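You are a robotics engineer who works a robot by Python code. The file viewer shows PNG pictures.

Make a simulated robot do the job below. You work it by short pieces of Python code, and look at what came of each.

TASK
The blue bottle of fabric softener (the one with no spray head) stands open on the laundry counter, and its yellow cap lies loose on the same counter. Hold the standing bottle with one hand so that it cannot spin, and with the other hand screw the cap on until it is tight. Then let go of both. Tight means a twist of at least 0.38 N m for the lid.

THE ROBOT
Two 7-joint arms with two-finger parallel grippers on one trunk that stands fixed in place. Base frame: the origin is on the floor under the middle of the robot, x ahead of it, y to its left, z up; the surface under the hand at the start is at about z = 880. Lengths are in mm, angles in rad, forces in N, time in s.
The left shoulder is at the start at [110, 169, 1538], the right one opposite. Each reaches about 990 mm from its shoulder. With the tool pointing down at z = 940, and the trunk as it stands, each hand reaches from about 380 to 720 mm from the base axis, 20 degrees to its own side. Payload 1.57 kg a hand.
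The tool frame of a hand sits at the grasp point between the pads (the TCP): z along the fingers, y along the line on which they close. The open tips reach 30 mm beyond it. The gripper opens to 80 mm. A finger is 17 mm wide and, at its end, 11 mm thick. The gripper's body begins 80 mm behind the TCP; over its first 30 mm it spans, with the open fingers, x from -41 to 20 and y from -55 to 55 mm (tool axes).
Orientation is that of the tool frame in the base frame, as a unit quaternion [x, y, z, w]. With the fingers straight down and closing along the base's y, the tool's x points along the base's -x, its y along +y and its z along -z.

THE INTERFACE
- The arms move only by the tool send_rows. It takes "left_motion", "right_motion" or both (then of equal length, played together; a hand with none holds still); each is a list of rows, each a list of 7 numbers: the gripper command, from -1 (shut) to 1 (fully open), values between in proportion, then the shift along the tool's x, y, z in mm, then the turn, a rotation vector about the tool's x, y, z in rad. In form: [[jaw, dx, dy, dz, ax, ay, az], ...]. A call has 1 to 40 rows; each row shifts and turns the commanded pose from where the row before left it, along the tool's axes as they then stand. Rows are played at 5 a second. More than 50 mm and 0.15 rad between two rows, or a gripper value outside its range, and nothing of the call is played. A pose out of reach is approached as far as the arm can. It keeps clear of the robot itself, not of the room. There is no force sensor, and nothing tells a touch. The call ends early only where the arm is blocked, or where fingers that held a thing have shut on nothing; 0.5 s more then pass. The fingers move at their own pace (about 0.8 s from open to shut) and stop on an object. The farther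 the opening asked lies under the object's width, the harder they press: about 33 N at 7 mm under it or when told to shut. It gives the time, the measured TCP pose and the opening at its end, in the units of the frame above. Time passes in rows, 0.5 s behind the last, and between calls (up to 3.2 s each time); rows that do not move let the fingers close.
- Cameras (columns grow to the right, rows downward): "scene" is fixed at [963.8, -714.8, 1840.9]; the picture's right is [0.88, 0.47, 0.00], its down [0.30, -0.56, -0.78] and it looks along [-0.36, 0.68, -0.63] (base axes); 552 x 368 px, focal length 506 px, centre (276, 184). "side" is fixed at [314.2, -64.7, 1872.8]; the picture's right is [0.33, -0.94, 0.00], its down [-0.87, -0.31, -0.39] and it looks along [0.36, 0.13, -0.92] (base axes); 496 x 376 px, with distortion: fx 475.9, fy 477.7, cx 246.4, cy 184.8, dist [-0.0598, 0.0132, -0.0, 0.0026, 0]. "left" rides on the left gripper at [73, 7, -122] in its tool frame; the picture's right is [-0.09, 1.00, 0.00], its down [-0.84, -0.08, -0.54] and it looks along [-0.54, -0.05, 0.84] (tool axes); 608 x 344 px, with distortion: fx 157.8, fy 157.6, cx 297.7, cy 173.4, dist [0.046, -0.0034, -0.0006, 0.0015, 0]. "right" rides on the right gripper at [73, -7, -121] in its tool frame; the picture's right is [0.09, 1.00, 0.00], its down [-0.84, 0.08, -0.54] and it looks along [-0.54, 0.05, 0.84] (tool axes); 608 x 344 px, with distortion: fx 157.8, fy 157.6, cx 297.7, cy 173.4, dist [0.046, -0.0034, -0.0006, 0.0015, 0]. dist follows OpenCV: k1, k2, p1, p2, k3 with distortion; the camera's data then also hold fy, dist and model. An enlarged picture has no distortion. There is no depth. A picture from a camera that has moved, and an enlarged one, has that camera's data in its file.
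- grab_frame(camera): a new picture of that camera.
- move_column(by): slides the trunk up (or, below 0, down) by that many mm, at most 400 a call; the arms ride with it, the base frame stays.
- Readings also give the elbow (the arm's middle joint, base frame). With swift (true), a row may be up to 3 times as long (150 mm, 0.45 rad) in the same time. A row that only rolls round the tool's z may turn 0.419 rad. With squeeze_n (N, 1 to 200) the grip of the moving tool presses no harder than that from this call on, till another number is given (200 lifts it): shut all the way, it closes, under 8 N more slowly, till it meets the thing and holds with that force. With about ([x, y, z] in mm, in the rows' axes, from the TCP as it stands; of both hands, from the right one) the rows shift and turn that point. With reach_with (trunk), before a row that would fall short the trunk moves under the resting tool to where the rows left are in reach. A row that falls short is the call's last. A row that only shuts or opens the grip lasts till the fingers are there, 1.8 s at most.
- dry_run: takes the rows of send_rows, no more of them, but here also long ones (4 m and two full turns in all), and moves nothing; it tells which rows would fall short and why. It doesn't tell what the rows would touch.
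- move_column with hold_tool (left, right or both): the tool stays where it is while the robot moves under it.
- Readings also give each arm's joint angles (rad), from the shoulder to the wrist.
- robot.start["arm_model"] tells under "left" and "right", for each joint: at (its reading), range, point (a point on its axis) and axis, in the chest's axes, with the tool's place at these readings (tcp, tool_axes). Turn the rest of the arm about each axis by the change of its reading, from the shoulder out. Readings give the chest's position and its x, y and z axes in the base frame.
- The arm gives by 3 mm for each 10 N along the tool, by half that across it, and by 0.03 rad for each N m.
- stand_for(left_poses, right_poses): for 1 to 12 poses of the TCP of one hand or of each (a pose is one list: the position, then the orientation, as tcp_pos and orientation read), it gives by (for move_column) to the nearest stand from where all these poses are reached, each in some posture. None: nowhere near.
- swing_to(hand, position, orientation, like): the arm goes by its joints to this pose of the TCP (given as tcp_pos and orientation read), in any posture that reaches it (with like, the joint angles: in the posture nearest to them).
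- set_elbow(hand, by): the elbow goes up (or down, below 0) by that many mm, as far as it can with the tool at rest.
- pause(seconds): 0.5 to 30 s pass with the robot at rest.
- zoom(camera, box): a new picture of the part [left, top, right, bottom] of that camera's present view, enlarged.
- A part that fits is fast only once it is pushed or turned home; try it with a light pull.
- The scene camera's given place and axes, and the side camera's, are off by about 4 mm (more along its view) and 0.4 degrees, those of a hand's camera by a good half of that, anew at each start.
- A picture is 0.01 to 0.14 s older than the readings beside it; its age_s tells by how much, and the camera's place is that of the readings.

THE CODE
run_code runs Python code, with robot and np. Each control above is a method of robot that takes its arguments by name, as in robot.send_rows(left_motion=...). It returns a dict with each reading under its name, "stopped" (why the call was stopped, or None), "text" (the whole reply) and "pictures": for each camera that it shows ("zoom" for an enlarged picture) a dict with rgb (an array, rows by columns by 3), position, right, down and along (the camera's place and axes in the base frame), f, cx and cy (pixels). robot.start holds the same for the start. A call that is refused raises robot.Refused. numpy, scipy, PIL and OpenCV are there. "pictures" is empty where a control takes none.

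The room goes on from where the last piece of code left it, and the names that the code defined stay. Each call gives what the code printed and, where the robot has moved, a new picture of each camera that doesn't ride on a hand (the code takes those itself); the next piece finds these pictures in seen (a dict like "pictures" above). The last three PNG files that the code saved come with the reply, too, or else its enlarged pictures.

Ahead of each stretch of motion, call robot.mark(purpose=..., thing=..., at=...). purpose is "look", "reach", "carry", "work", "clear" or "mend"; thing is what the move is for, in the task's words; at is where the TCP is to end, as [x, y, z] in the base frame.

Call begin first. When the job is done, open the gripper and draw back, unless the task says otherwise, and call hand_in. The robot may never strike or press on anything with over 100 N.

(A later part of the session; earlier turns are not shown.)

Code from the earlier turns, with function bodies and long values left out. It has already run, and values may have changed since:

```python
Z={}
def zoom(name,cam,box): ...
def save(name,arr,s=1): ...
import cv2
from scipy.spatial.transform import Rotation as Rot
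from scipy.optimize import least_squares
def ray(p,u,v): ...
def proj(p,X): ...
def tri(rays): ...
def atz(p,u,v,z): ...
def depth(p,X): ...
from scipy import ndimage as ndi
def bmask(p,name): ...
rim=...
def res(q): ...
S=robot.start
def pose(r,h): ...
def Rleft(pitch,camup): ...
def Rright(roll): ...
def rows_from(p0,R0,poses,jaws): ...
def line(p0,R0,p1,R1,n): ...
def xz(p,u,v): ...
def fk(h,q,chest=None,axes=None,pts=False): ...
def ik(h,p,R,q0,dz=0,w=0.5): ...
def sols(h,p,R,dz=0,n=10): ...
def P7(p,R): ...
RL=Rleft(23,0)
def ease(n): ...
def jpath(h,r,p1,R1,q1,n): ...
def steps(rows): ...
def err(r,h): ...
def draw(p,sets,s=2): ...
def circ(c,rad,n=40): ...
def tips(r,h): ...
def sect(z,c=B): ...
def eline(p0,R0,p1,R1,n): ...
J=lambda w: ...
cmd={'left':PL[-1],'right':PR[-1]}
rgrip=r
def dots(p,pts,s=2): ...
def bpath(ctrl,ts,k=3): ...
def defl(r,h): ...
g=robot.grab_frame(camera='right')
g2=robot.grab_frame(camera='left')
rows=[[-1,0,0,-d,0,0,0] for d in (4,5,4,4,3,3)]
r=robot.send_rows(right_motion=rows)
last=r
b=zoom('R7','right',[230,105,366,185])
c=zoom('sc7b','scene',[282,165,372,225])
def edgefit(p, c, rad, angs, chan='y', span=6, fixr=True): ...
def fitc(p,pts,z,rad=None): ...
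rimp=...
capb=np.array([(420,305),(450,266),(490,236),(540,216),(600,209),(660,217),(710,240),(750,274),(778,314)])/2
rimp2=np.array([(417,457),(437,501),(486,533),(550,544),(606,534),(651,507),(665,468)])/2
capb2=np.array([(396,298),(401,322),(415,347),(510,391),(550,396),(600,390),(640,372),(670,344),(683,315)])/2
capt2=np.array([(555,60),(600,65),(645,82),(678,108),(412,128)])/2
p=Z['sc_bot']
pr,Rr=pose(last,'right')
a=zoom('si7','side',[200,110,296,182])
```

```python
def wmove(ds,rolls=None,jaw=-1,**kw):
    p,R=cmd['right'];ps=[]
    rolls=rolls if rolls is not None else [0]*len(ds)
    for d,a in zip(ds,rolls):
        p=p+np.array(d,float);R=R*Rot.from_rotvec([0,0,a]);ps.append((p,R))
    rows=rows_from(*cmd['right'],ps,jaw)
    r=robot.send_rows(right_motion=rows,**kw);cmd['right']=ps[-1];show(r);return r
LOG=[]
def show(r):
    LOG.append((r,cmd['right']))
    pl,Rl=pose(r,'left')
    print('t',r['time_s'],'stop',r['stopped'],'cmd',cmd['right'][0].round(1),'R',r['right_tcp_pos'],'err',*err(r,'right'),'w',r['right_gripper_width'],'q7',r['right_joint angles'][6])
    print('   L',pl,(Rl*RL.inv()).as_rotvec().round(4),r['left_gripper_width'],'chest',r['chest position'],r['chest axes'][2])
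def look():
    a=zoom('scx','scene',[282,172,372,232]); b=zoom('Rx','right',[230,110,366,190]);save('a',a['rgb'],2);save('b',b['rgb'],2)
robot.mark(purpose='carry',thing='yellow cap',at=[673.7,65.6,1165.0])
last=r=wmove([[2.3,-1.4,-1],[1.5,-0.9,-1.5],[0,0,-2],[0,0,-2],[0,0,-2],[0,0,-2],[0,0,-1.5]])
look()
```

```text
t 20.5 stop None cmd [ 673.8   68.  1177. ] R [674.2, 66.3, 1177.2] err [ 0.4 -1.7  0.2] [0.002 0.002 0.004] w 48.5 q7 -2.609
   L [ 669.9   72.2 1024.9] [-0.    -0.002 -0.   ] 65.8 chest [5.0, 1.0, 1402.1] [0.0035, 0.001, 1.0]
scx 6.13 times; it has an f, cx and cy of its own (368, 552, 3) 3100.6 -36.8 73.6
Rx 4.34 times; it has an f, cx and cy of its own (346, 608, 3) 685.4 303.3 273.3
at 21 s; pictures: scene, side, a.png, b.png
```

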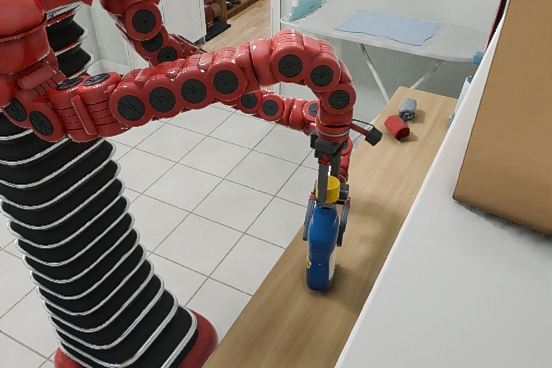

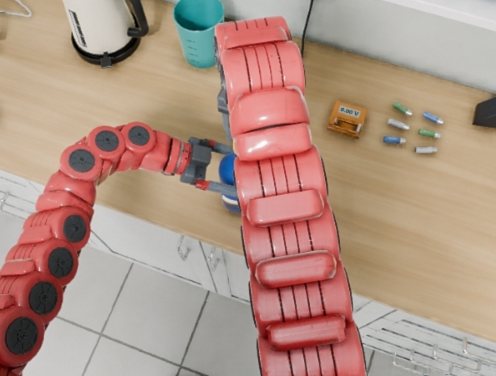

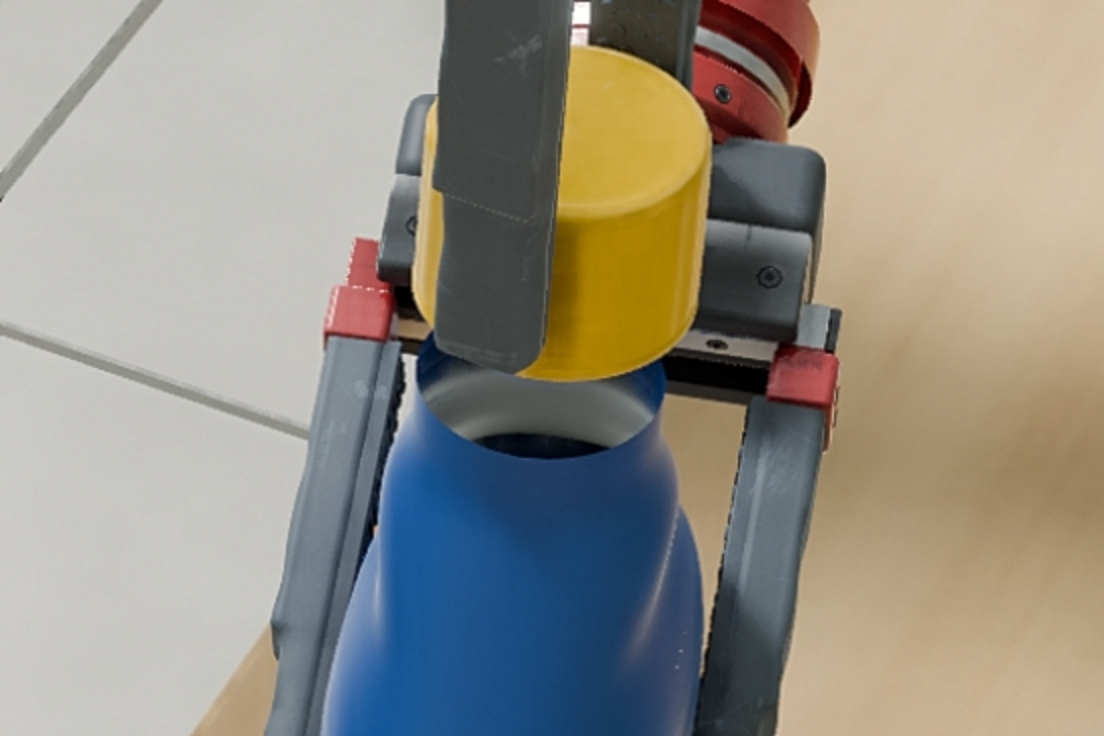

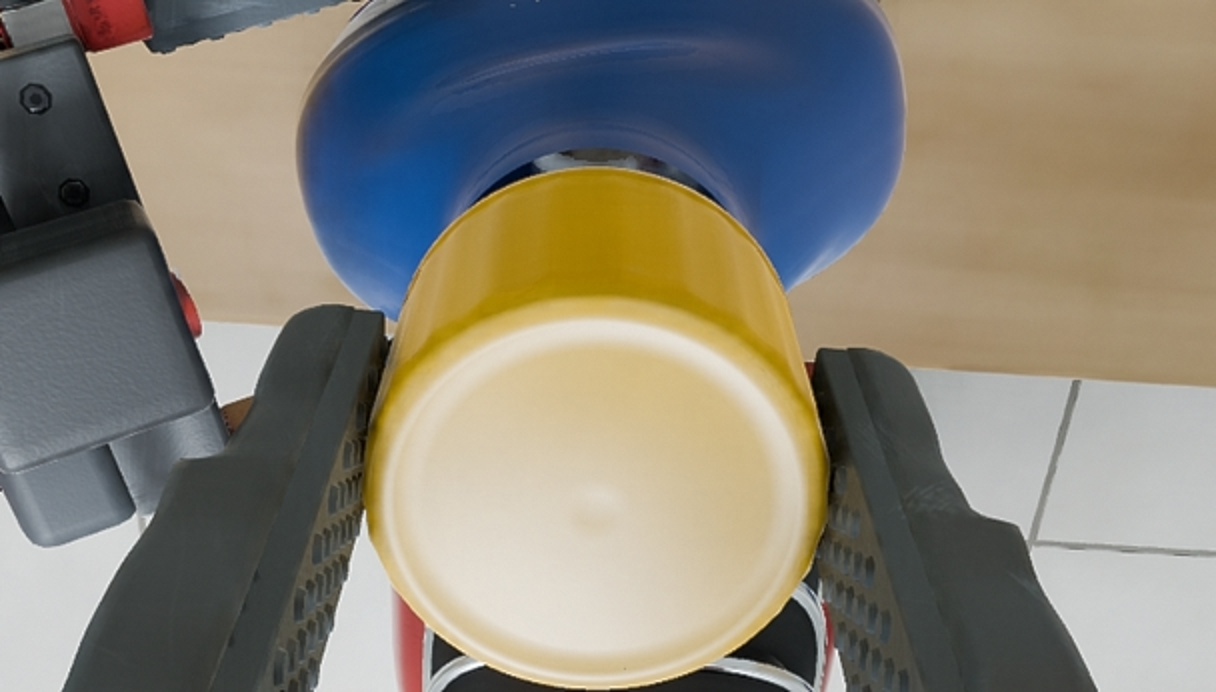

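```python
p=Z['scx']
print(fitc(p,np.array([(417,371),(437,415),(486,447),(550,458),(606,448),(651,421),(665,382)])/2,1117.3),fitc(p,np.array([(413,282),(419,306),(432,329),(525,377),(566,381),(616,374),(656,357),(686,329),(699,299)])/2,1137.9))
for k in range(4):
    dy=-0.2 if k==0 else 0
    last=r=wmove([[0,dy,-2],[0,dy,-2],[0,0,-2]])
    if r['stopped'] or err(r,'right')[0][2]>1.2: break
look()
```

```text
[671.61  63.82  21.87] [672.66  64.17  24.7 ]
t 21.6 stop None cmd [ 673.8   67.6 1171. ] R [673.2, 67.2, 1170.2] err [-0.6 -0.4 -0.8] [0.002 0.002 0.002] w 48.5 q7 -2.601
   L [ 669.8   72.2 1024.9] [-0.    -0.002 -0.   ] 65.8 chest [5.0, 0.8, 1402.1] [0.0035, 0.0009, 1.0]
t 22.6 stop None cmd [ 673.8   67.6 1165. ] R [673.8, 65.5, 1163.6] err [ 0.  -2.1 -1.4] [0.002 0.002 0.004] w 48.5 q7 -2.602
   L [ 669.9   72.1 1024.9] [-0.    -0.002 -0.   ] 65.8 chest [5.0, 0.9, 1402.1] [0.0035, 0.0009, 1.0]
t 23.4 stop None cmd [ 673.8   67.6 1159. ] R [673.5, 65.1, 1159.4] err [-0.3 -2.5  0.4] [0.002 0.002 0.004] w 48.5 q7 -2.597
   L [ 669.9   72.1 1024.9] [-0.    -0.002 -0.   ] 65.8 chest [5.0, 0.9, 1402.1] [0.0035, 0.0009, 1.0]
t 24.5 stop None cmd [ 673.8   67.6 1153. ] R [673.6, 66.0, 1153.0] err [-0.2 -1.6  0. ] [0.    0.002 0.004] w 48.5 q7 -2.597
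   L [ 670.5   73.  1025.8] [-0.002  0.001  0.001] 65.8 chest [5.0, 1.0, 1402.2] [0.0035, 0.001, 1.0]
scx 6.13 times; it has an f, cx and cy of its own (368, 552, 3) 3100.6 -36.8 73.6
Rx 4.34 times; it has an f, cx and cy of its own (346, 608, 3) 685.4 303.3 273.3
at 24 s; pictures: scene, side, a.png, b.png
```

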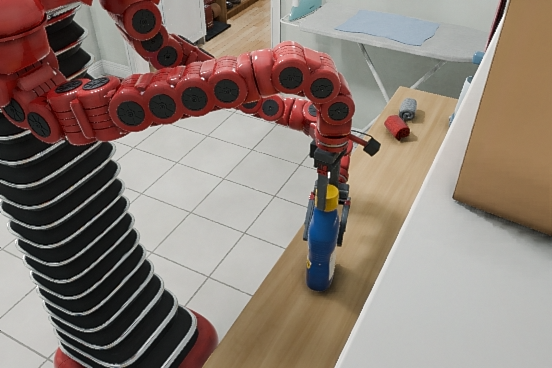

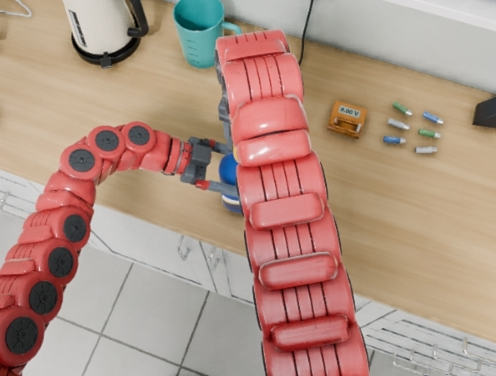

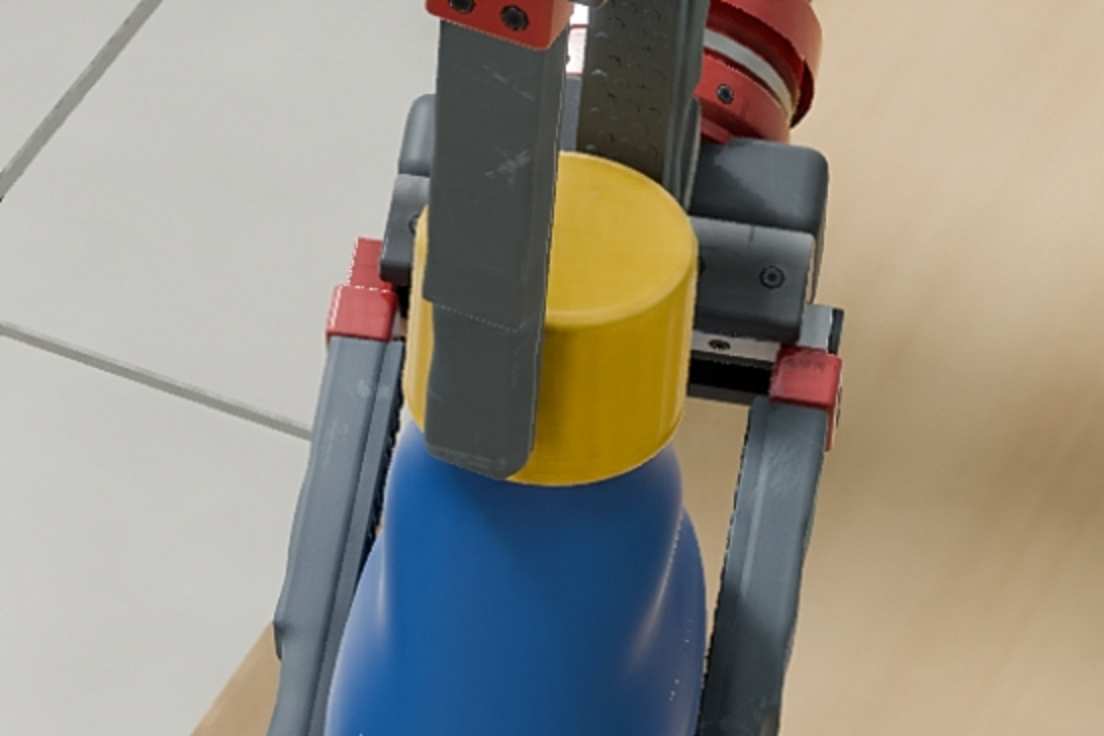

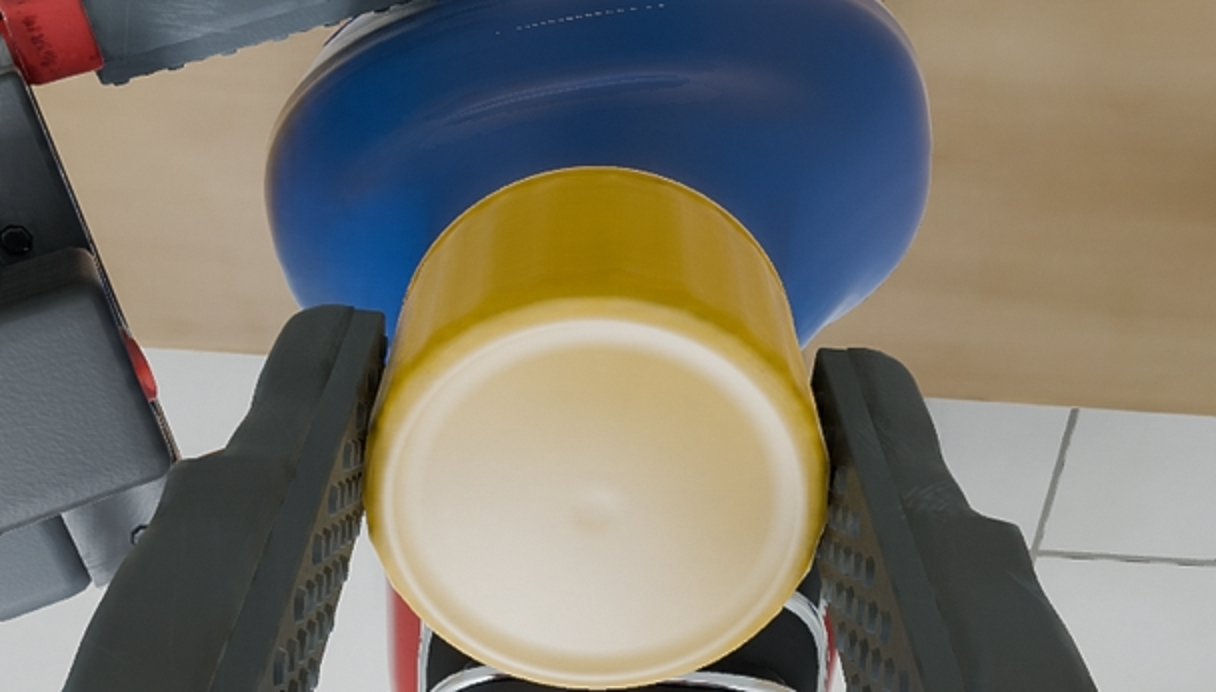

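```python
robot.mark(purpose='work',thing='yellow cap',at=[673.0,66.0,1149.0])
last=r=wmove([[-0.4,0,-1.5],[-0.4,0,-1.5]])
look()
```

```text
t 25.1 stop None cmd [ 673.    67.6 1150. ] R [672.1, 65.5, 1151.4] err [-0.9 -2.1  1.4] [-0.    -0.004  0.004] w 48.5 q7 -2.588
   L [ 670.4   74.1 1025.3] [-0.003 -0.004  0.002] 65.8 chest [4.6, 1.2, 1401.1] [0.0029, 0.001, 1.0]
scx 6.13 times; it has an f, cx and cy of its own (368, 552, 3) 3100.6 -36.8 73.6
Rx 4.34 times; it has an f, cx and cy of its own (346, 608, 3) 685.4 303.3 273.3
at 25 s; pictures: scene, side, a.png, b.png
```

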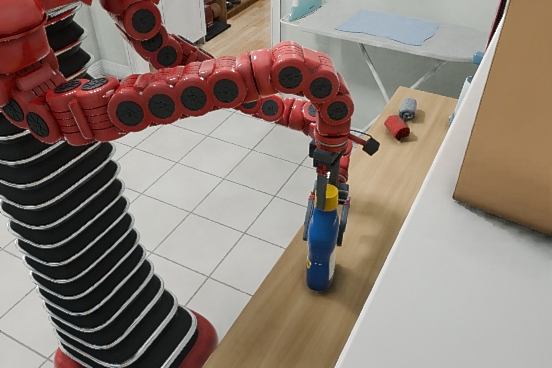

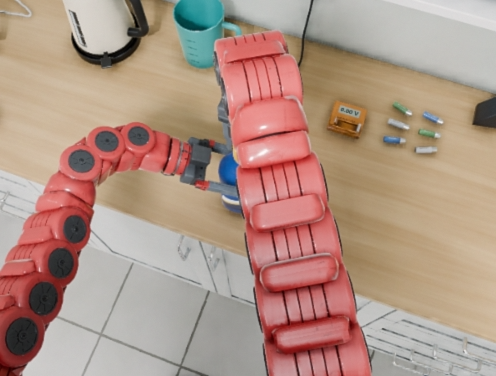

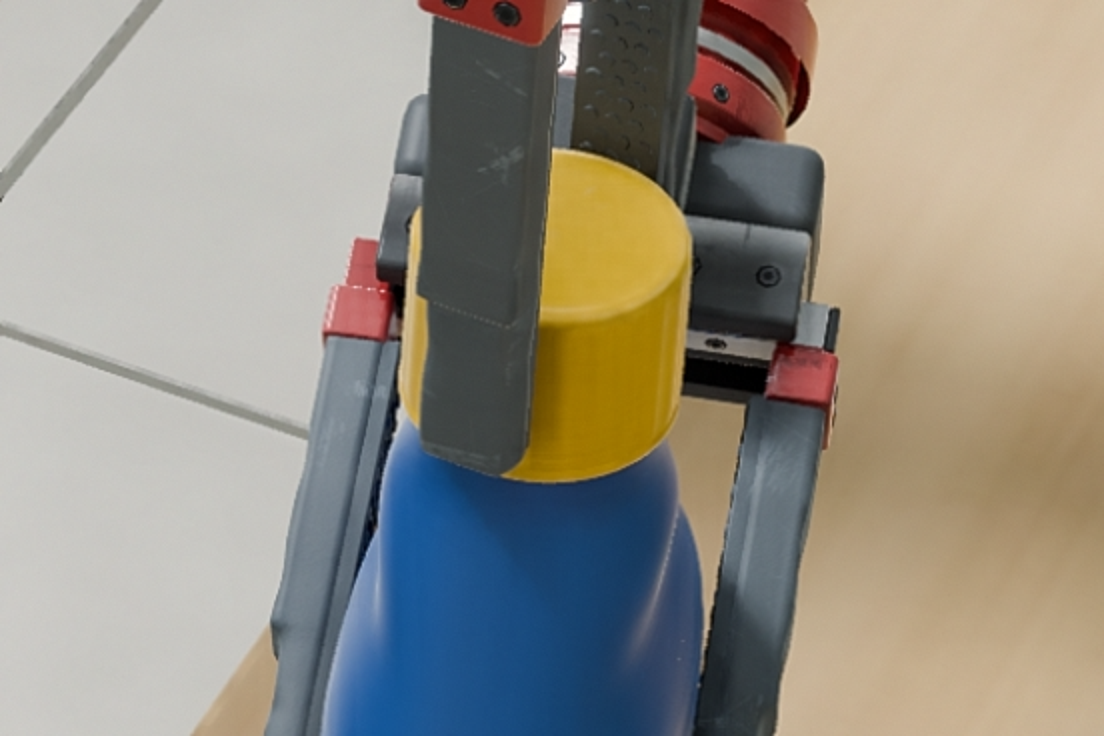

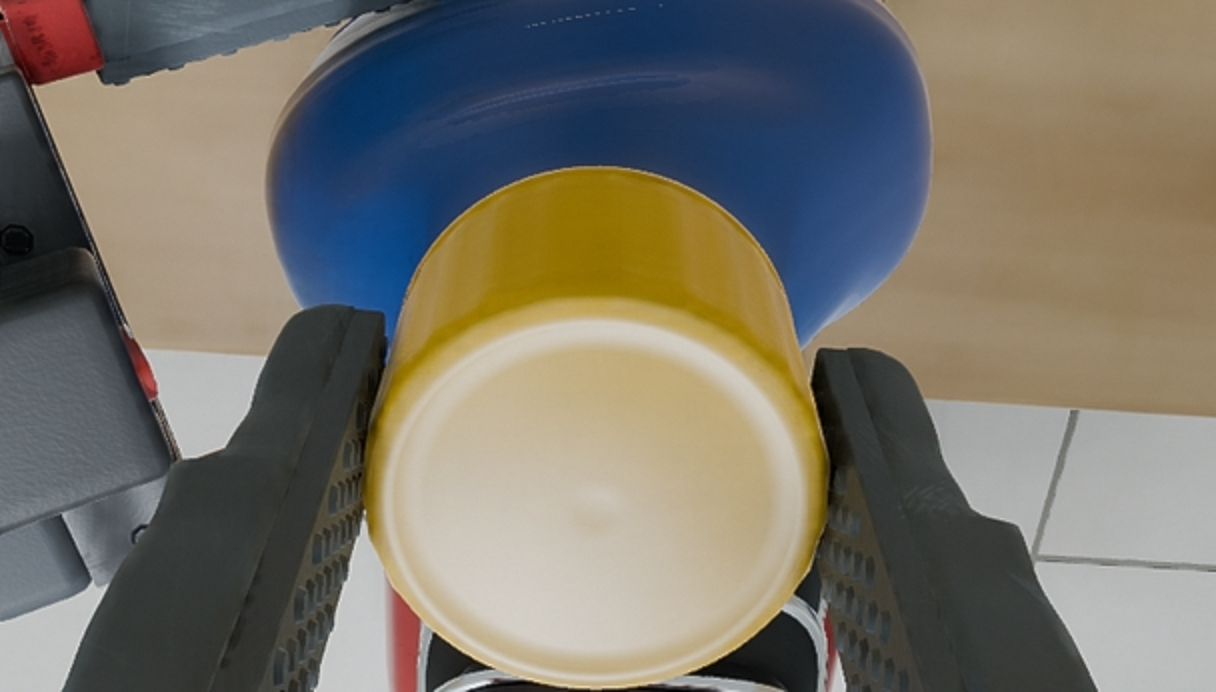

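```python
Z['sc_seat']=Z['scx'];Z['R_seat']=Z['Rx']
turned=0
def turn(rolls,pitch=0.45,**kw):
    global turned,last
    last=wmove([[0,0,-pitch*a] for a in rolls],rolls,**kw); turned+=sum(rolls); print('   turned',round(turned,3)); return last
r=turn([0.12,0.22]+[0.3]*6+[0.2],squeeze_n=22)
look()
```

```text
t 27.5 stop None cmd [ 673.    67.6 1148.9] R [671.4, 66.7, 1152.2] err [-1.6  -0.9   3.25] [ 0.003 -0.003  0.004] w 49.2 q7 -0.239
   L [ 670.1   73.9 1025.3] [-0.    -0.004 -0.001] 65.8 chest [5.8, 0.1, 1402.1] [0.0029, 0.0009, 1.0]
   turned 2.34
scx 6.13 times; it has an f, cx and cy of its own (368, 552, 3) 3100.6 -36.8 73.6
Rx 4.34 times; it has an f, cx and cy of its own (346, 608, 3) 685.4 303.3 273.3
at 28 s; pictures: scene, side, a.png, b.png
```

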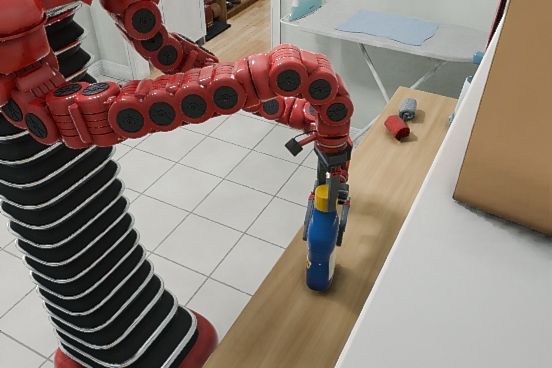

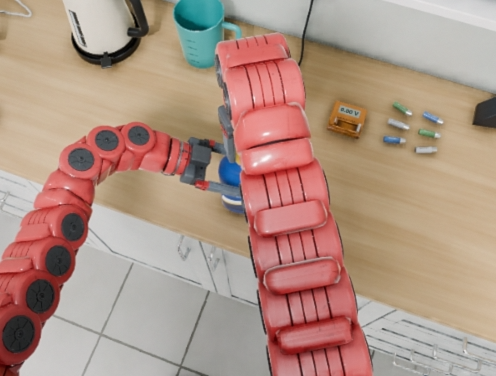

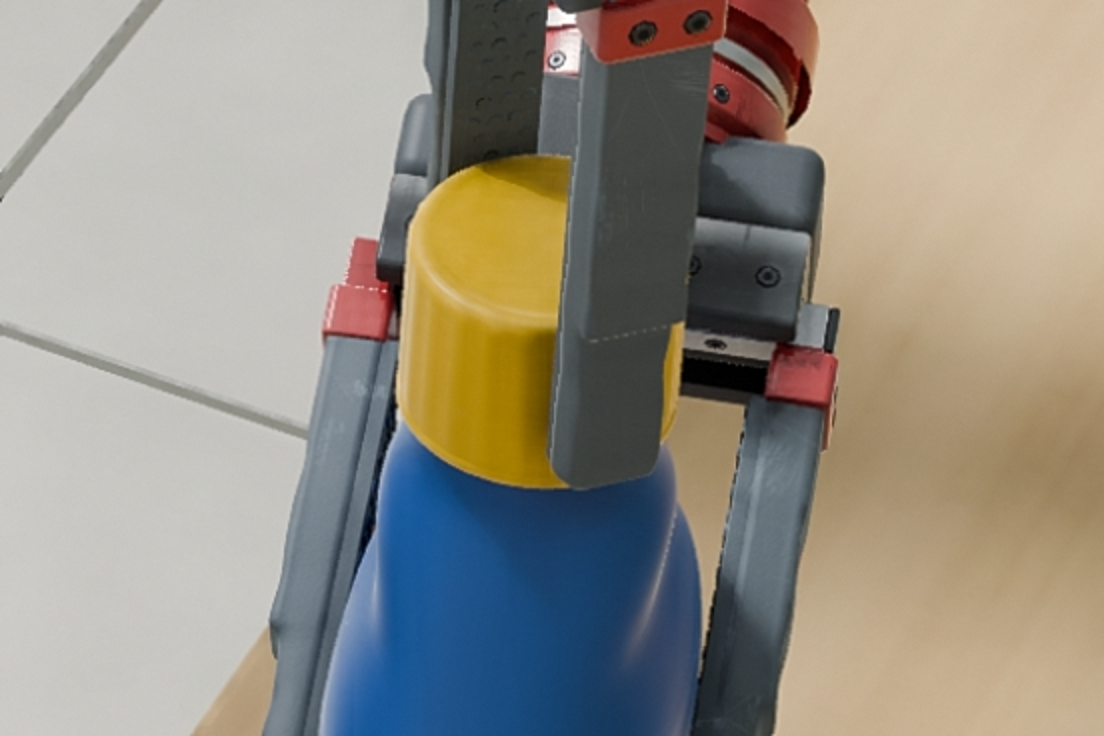

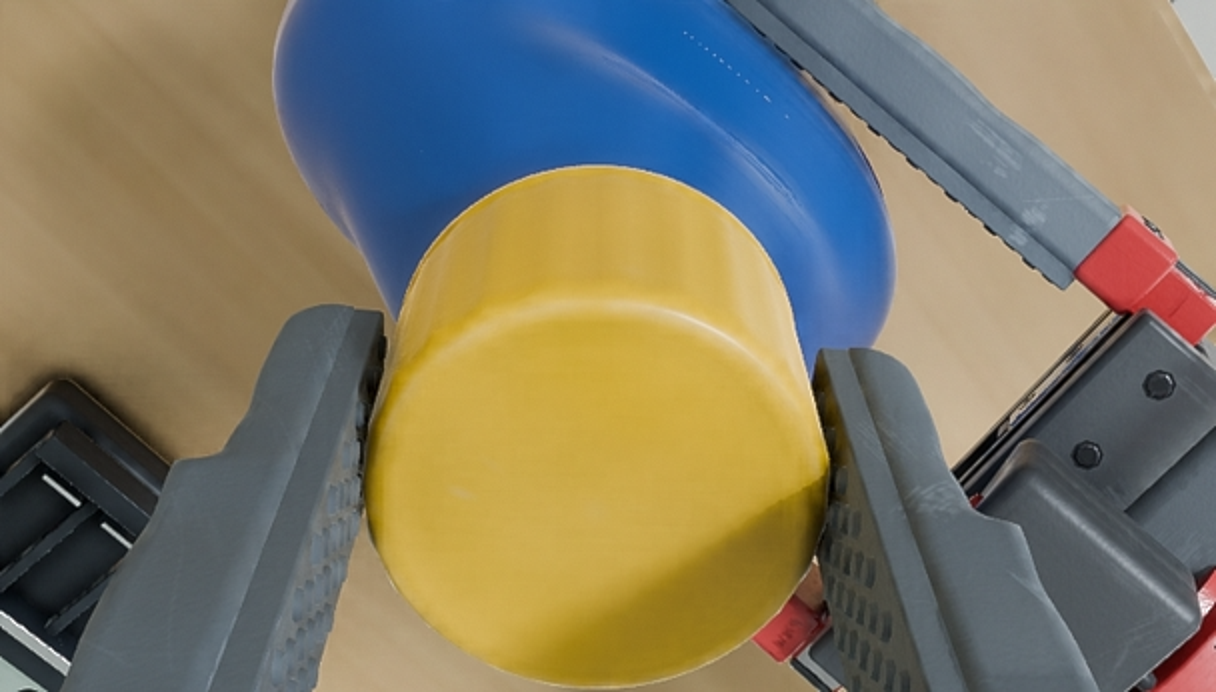

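```python
def lag(r): return err(r,'right')[1][2]-0.004
r=turn([0.2]+[0.3]*5+[0.2])
while lag(last)<0.018 and not last['stopped'] and last['right_joint angles'][6]+0.42<2.95:
    r=turn([0.21,0.21])
print(r['text'])
look()
```

```text
t 29.5 stop None cmd [ 673.    67.6 1148.1] R [672.4, 65.6, 1150.9] err [-0.6  -2.    2.81] [ 0.002 -0.001  0.007] w 49.2 q7 1.653
   L [ 670.7   72.7 1024.4] [ 0.003 -0.    -0.001] 65.8 chest [3.1, 1.9, 1403.9] [0.0031, 0.0008, 1.0]
   turned 4.24
t 30.4 stop None cmd [ 673.    67.6 1147.9] R [672.5, 66.1, 1150.5] err [-0.5 -1.5  2.6] [0.006 0.003 0.027] w 49.0 q7 2.053
   L [ 669.9   73.6 1024.7] [ 0.002 -0.002 -0.017] 65.8 chest [4.8, 0.8, 1401.9] [0.0035, 0.0009, 1.0]
   turned 4.66
time_s: 30.4
left_tcp_pos: [669.9, 73.6, 1024.7]
left_orientation: [0.516, 0.655, -0.34, 0.434]
left_gripper_width: 65.8
left_joint angles: [1.042, 0.312, -0.445, 0.065, 0.696, -0.483, -1.695]
left_elbow: [420.5, 295.8, 1172.6]
right_tcp_pos: [672.5, 66.1, 1150.5]
right_orientation: [0.686, 0.727, 0.001, -0.003]
right_gripper_width: 49.0
right_joint angles: [-0.019, 0.595, -0.251, 0.016, 0.112, -0.607, 2.053]
right_elbow: [499.5, -37.7, 1407.9]
right joints allow a turn about the tool's z of: [0.873, -5.061]
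trunk travel left (down, up): [-802.0, 88.0]
chest position: [4.8, 0.8, 1401.9]
chest axes: [[1.0, -0.0001, -0.0035], [0.0001, 1.0, -0.0009], [0.0035, 0.0009, 1.0]]
scx 6.13 times; it has an f, cx and cy of its own (368, 552, 3) 3100.6 -36.8 73.6
Rx 4.34 times; it has an f, cx and cy of its own (346, 608, 3) 685.4 303.3 273.3
at 30 s; pictures: scene, side, a.png, b.png
```

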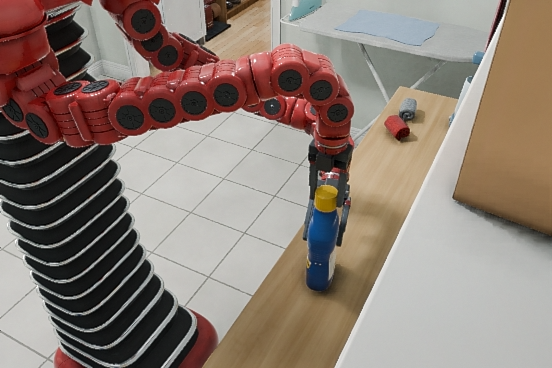

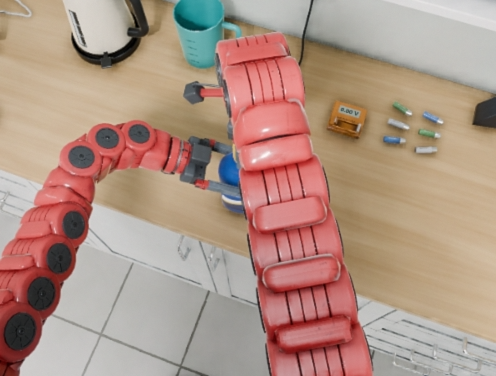

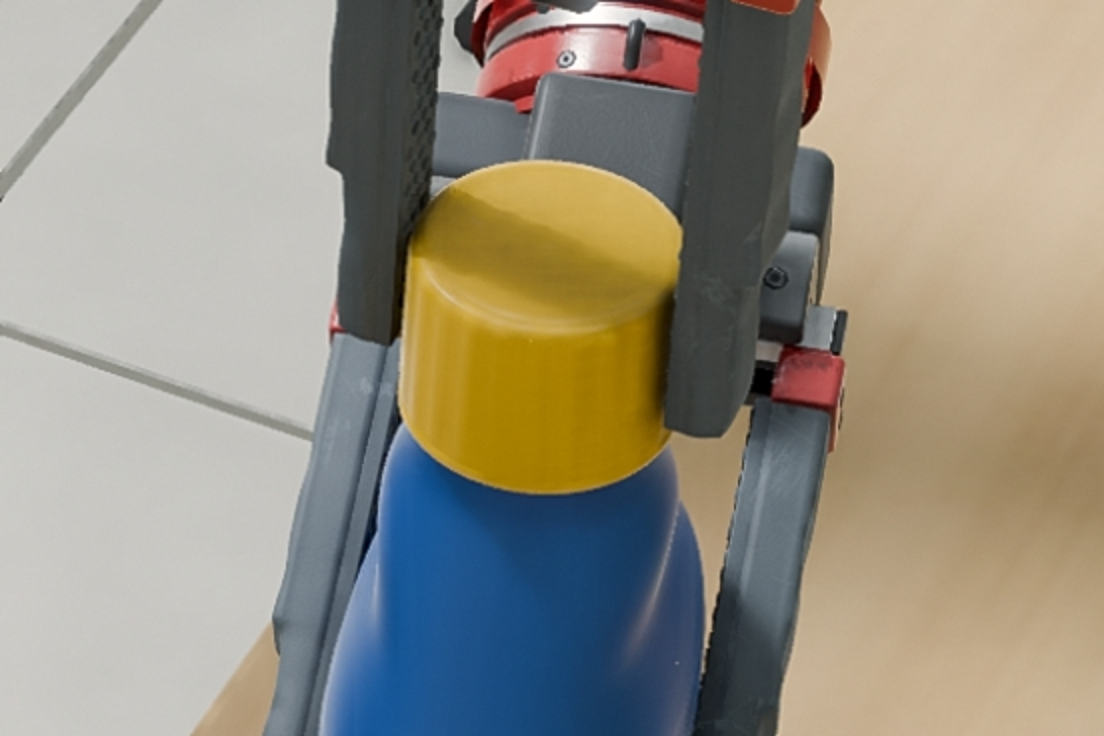

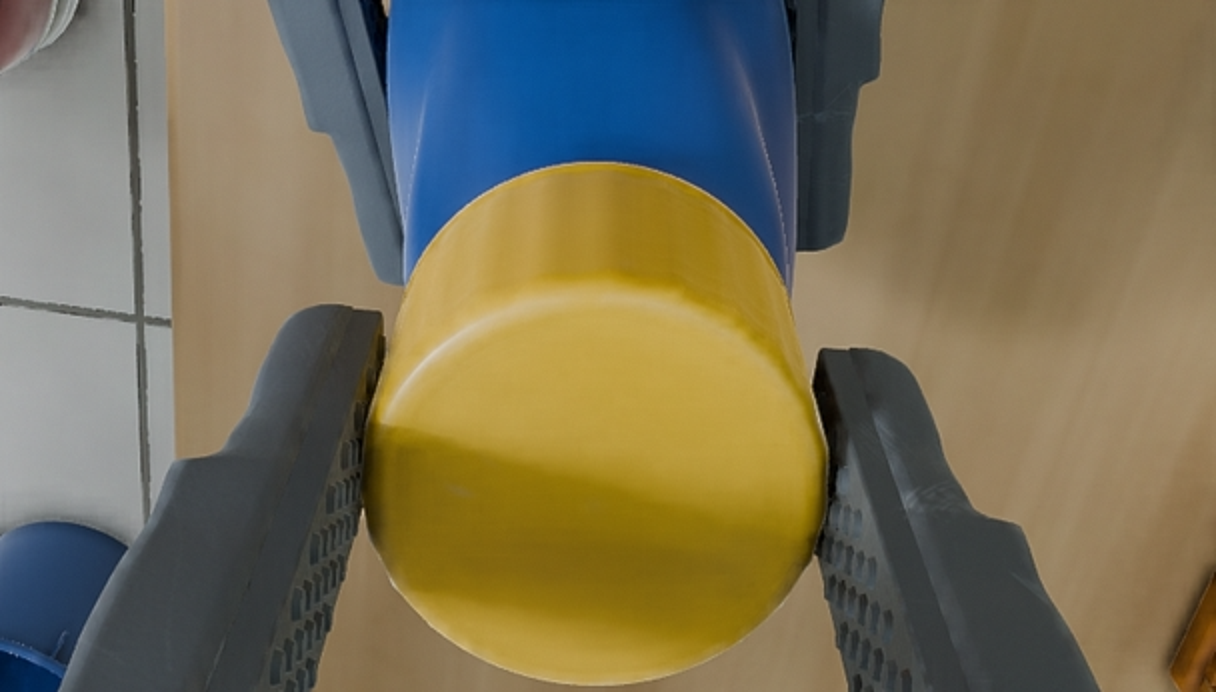

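```python
Z['R_t1']=Z['Rx'];Z['sc_t1']=Z['scx']
r=turn([0.06,0.06])
look()
```

```text
t 31.4 stop None cmd [ 673.    67.6 1147.8] R [671.7, 65.1, 1149.7] err [-1.3  -2.5   1.85] [0.004 0.001 0.016] w 48.5 q7 2.185
   L [ 669.8   73.7 1024.8] [ 0.003  0.002 -0.014] 65.8 chest [3.7, 2.0, 1406.6] [0.0034, 0.001, 1.0]
   turned 4.78
scx 6.13 times; it has an f, cx and cy of its own (368, 552, 3) 3100.6 -36.8 73.6
Rx 4.34 times; it has an f, cx and cy of its own (346, 608, 3) 685.4 303.3 273.3
at 31 s; pictures: scene, side, a.png, b.png
```

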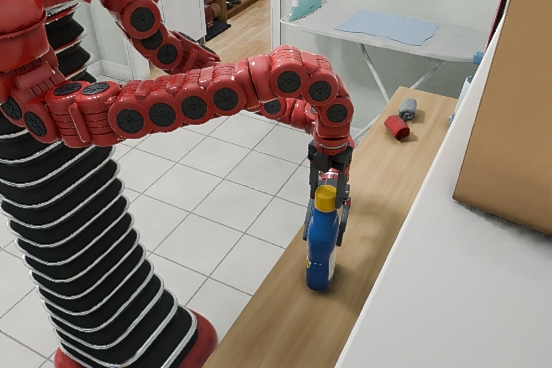

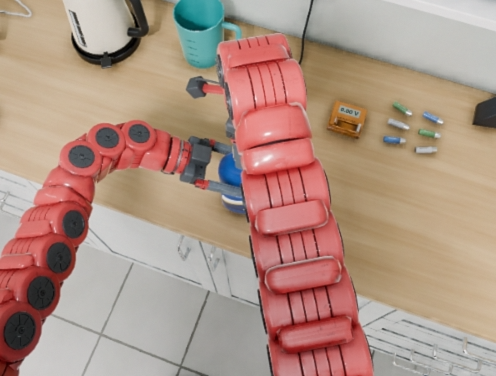

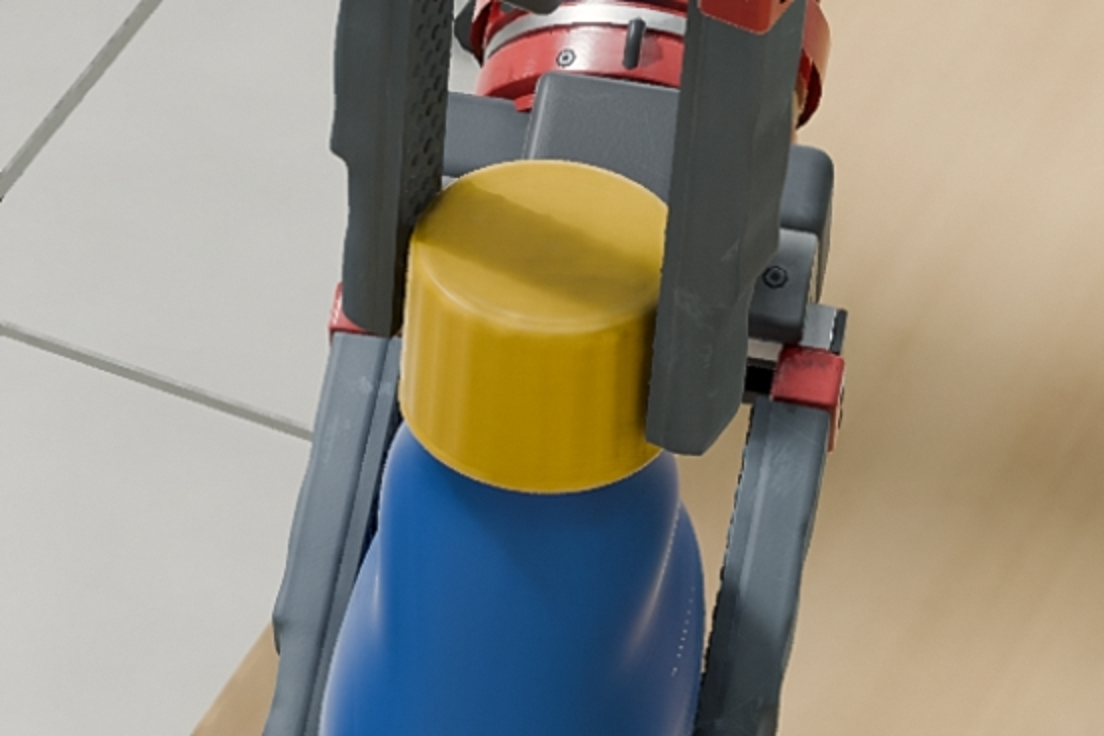

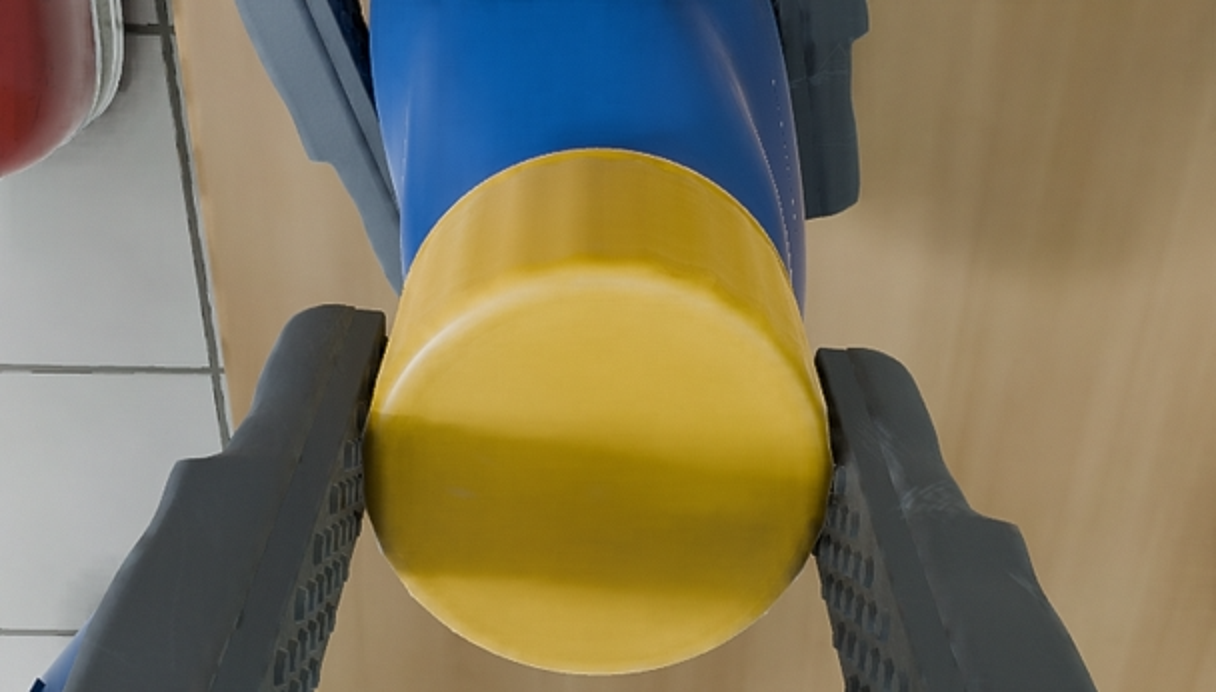

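```python
Z['R_t2']=Z['Rx'];Z['sc_t2']=Z['scx']
r=turn([0,0.04,0.08,0.08,0.08,0.04],pitch=0,squeeze_n=200)
look()
```

```text
t 33.1 stop None cmd [ 673.    67.6 1147.8] R [670.3, 66.1, 1150.1] err [-2.7  -1.5   2.25] [0.009 0.004 0.047] w 48.4 q7 2.48
   L [ 668.4   73.4 1025.6] [ 0.005  0.007 -0.035] 65.5 chest [4.0, 1.9, 1406.5] [0.0036, 0.0008, 1.0]
   turned 5.1
scx 6.13 times; it has an f, cx and cy of its own (368, 552, 3) 3100.6 -36.8 73.6
Rx 4.34 times; it has an f, cx and cy of its own (346, 608, 3) 685.4 303.3 273.3
at 33 s; pictures: scene, side, a.png, b.png
```

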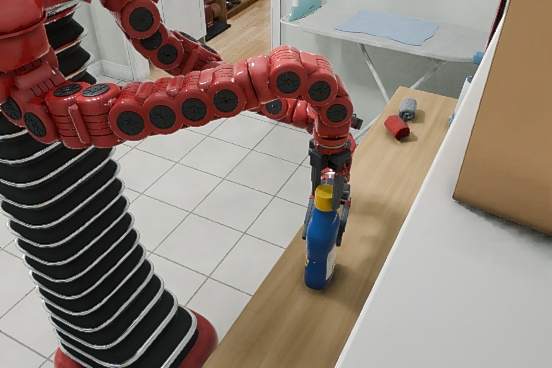

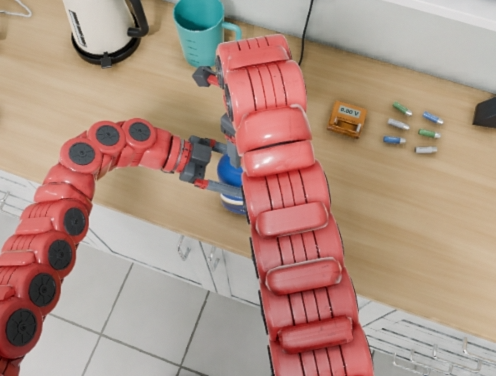

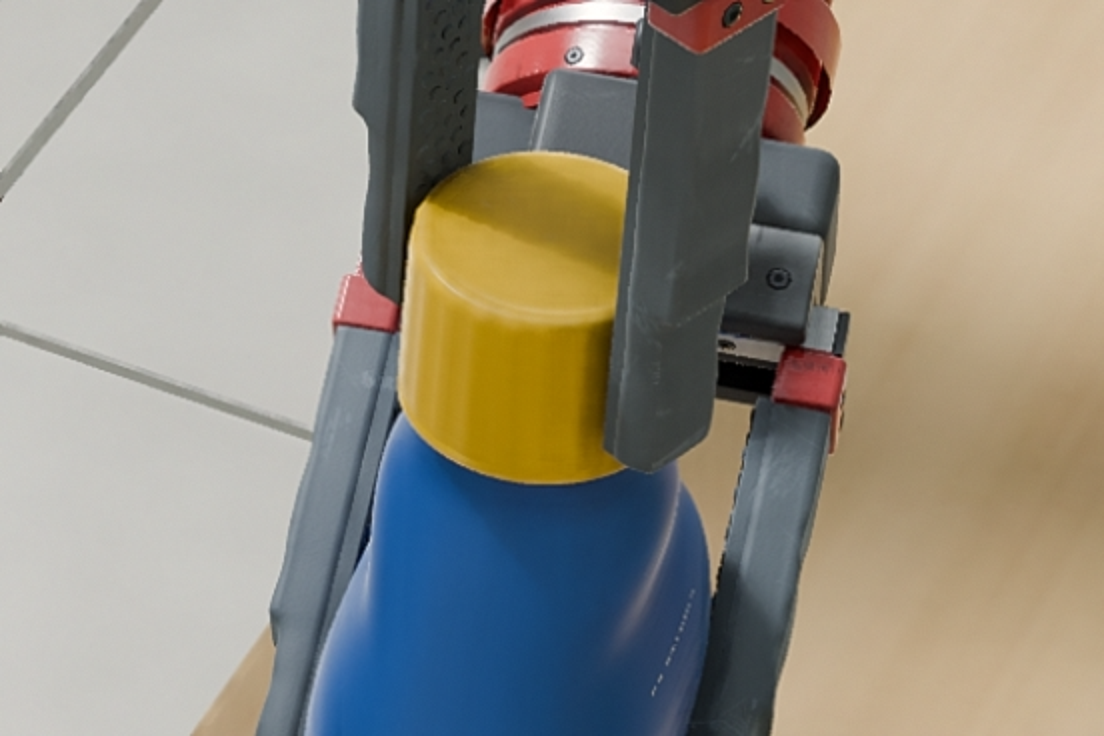

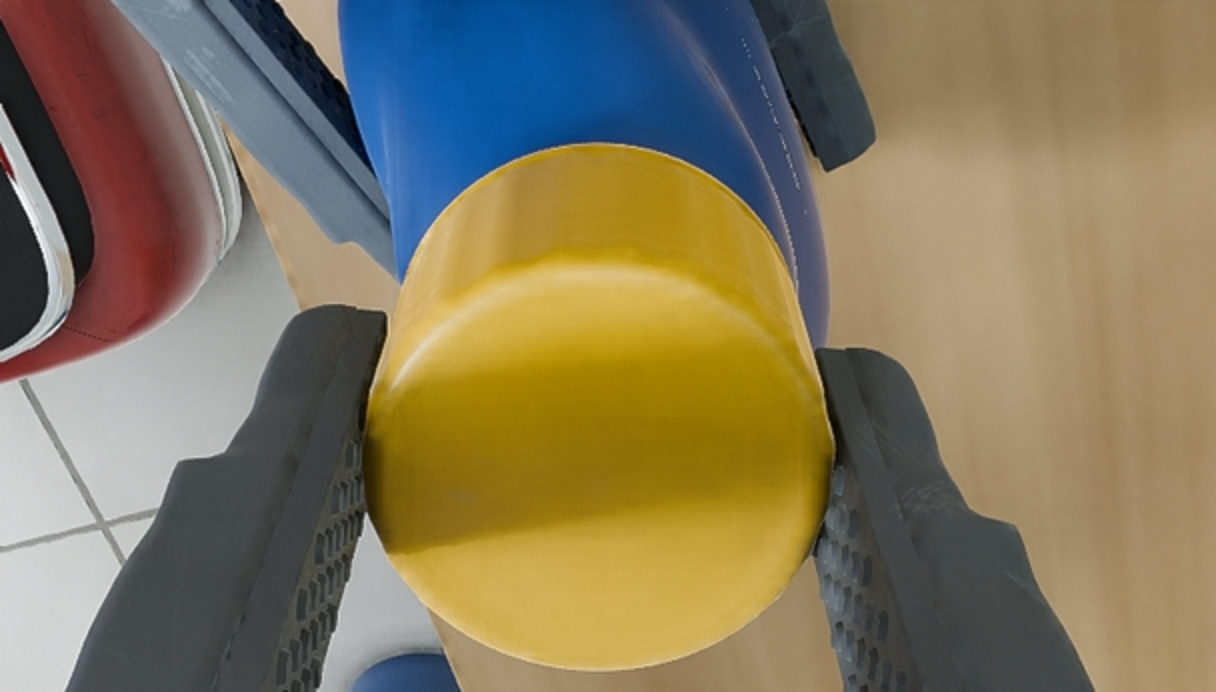

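```python
p0=cmd['right'][0]; endR=np.array([665,-90,1222.])
robot.mark(purpose='clear',thing='yellow cap',at=[float(x) for x in endR])
X=bpath([p0,p0+[0,0,35],p0+[0,0,62],[670,20,1222],endR],ease(10))
ds=[[0,0,0]]*3+list(np.diff(np.vstack([p0,X]),axis=0))
jaws=[J(52),J(64),J(78)]+[1]*10
ps=[(p0,cmd['right'][1])]*3+[(x,cmd['right'][1]) for x in X]
print(X.round())
d=robot.dry_run(right_motion=rows_from(*cmd['right'],ps,jaws));print(d['text'])
if 'every row' in d['text']:
    last=r=wmove(ds,jaw=jaws)
    c=zoom('sc_all8','scene',[270,180,370,300]);e=zoom('si8','side',[198,126,304,222])
    save('a',c['rgb'],3);save('b',e['rgb'],2)
```

```text
[[ 673.   68. 1154.]
 [ 673.   67. 1174.]
 [ 673.   62. 1199.]
 [ 671.   40. 1214.]
 [ 670.   15. 1218.]
 [ 669.  -11. 1220.]
 [ 667.  -38. 1221.]
 [ 666.  -64. 1222.]
 [ 665.  -83. 1222.]
 [ 665.  -90. 1222.]]
every row is in reach
t 36.5 stop None cmd [ 665.  -90. 1222.] R [664.5, -92.9, 1221.0] err [-0.5 -2.9 -1. ] [ 0.008 -0.002  0.001] w 77.9 q7 2.421
   L [ 669.4   71.7 1023.8] [ 0.003 -0.003  0.   ] 65.5 chest [4.7, 0.1, 1407.9] [0.0032, 0.0003, 1.0]
sc_all8 3.07 times; it has an f, cx and cy of its own (368, 552, 3) 1550.3 141.1 12.3
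si8 3.91 times; it has an f, cx and cy of its own (375, 496, 3) 1862.1 230.1 229.7
at 37 s; pictures: scene, side, a.png, b.png
```

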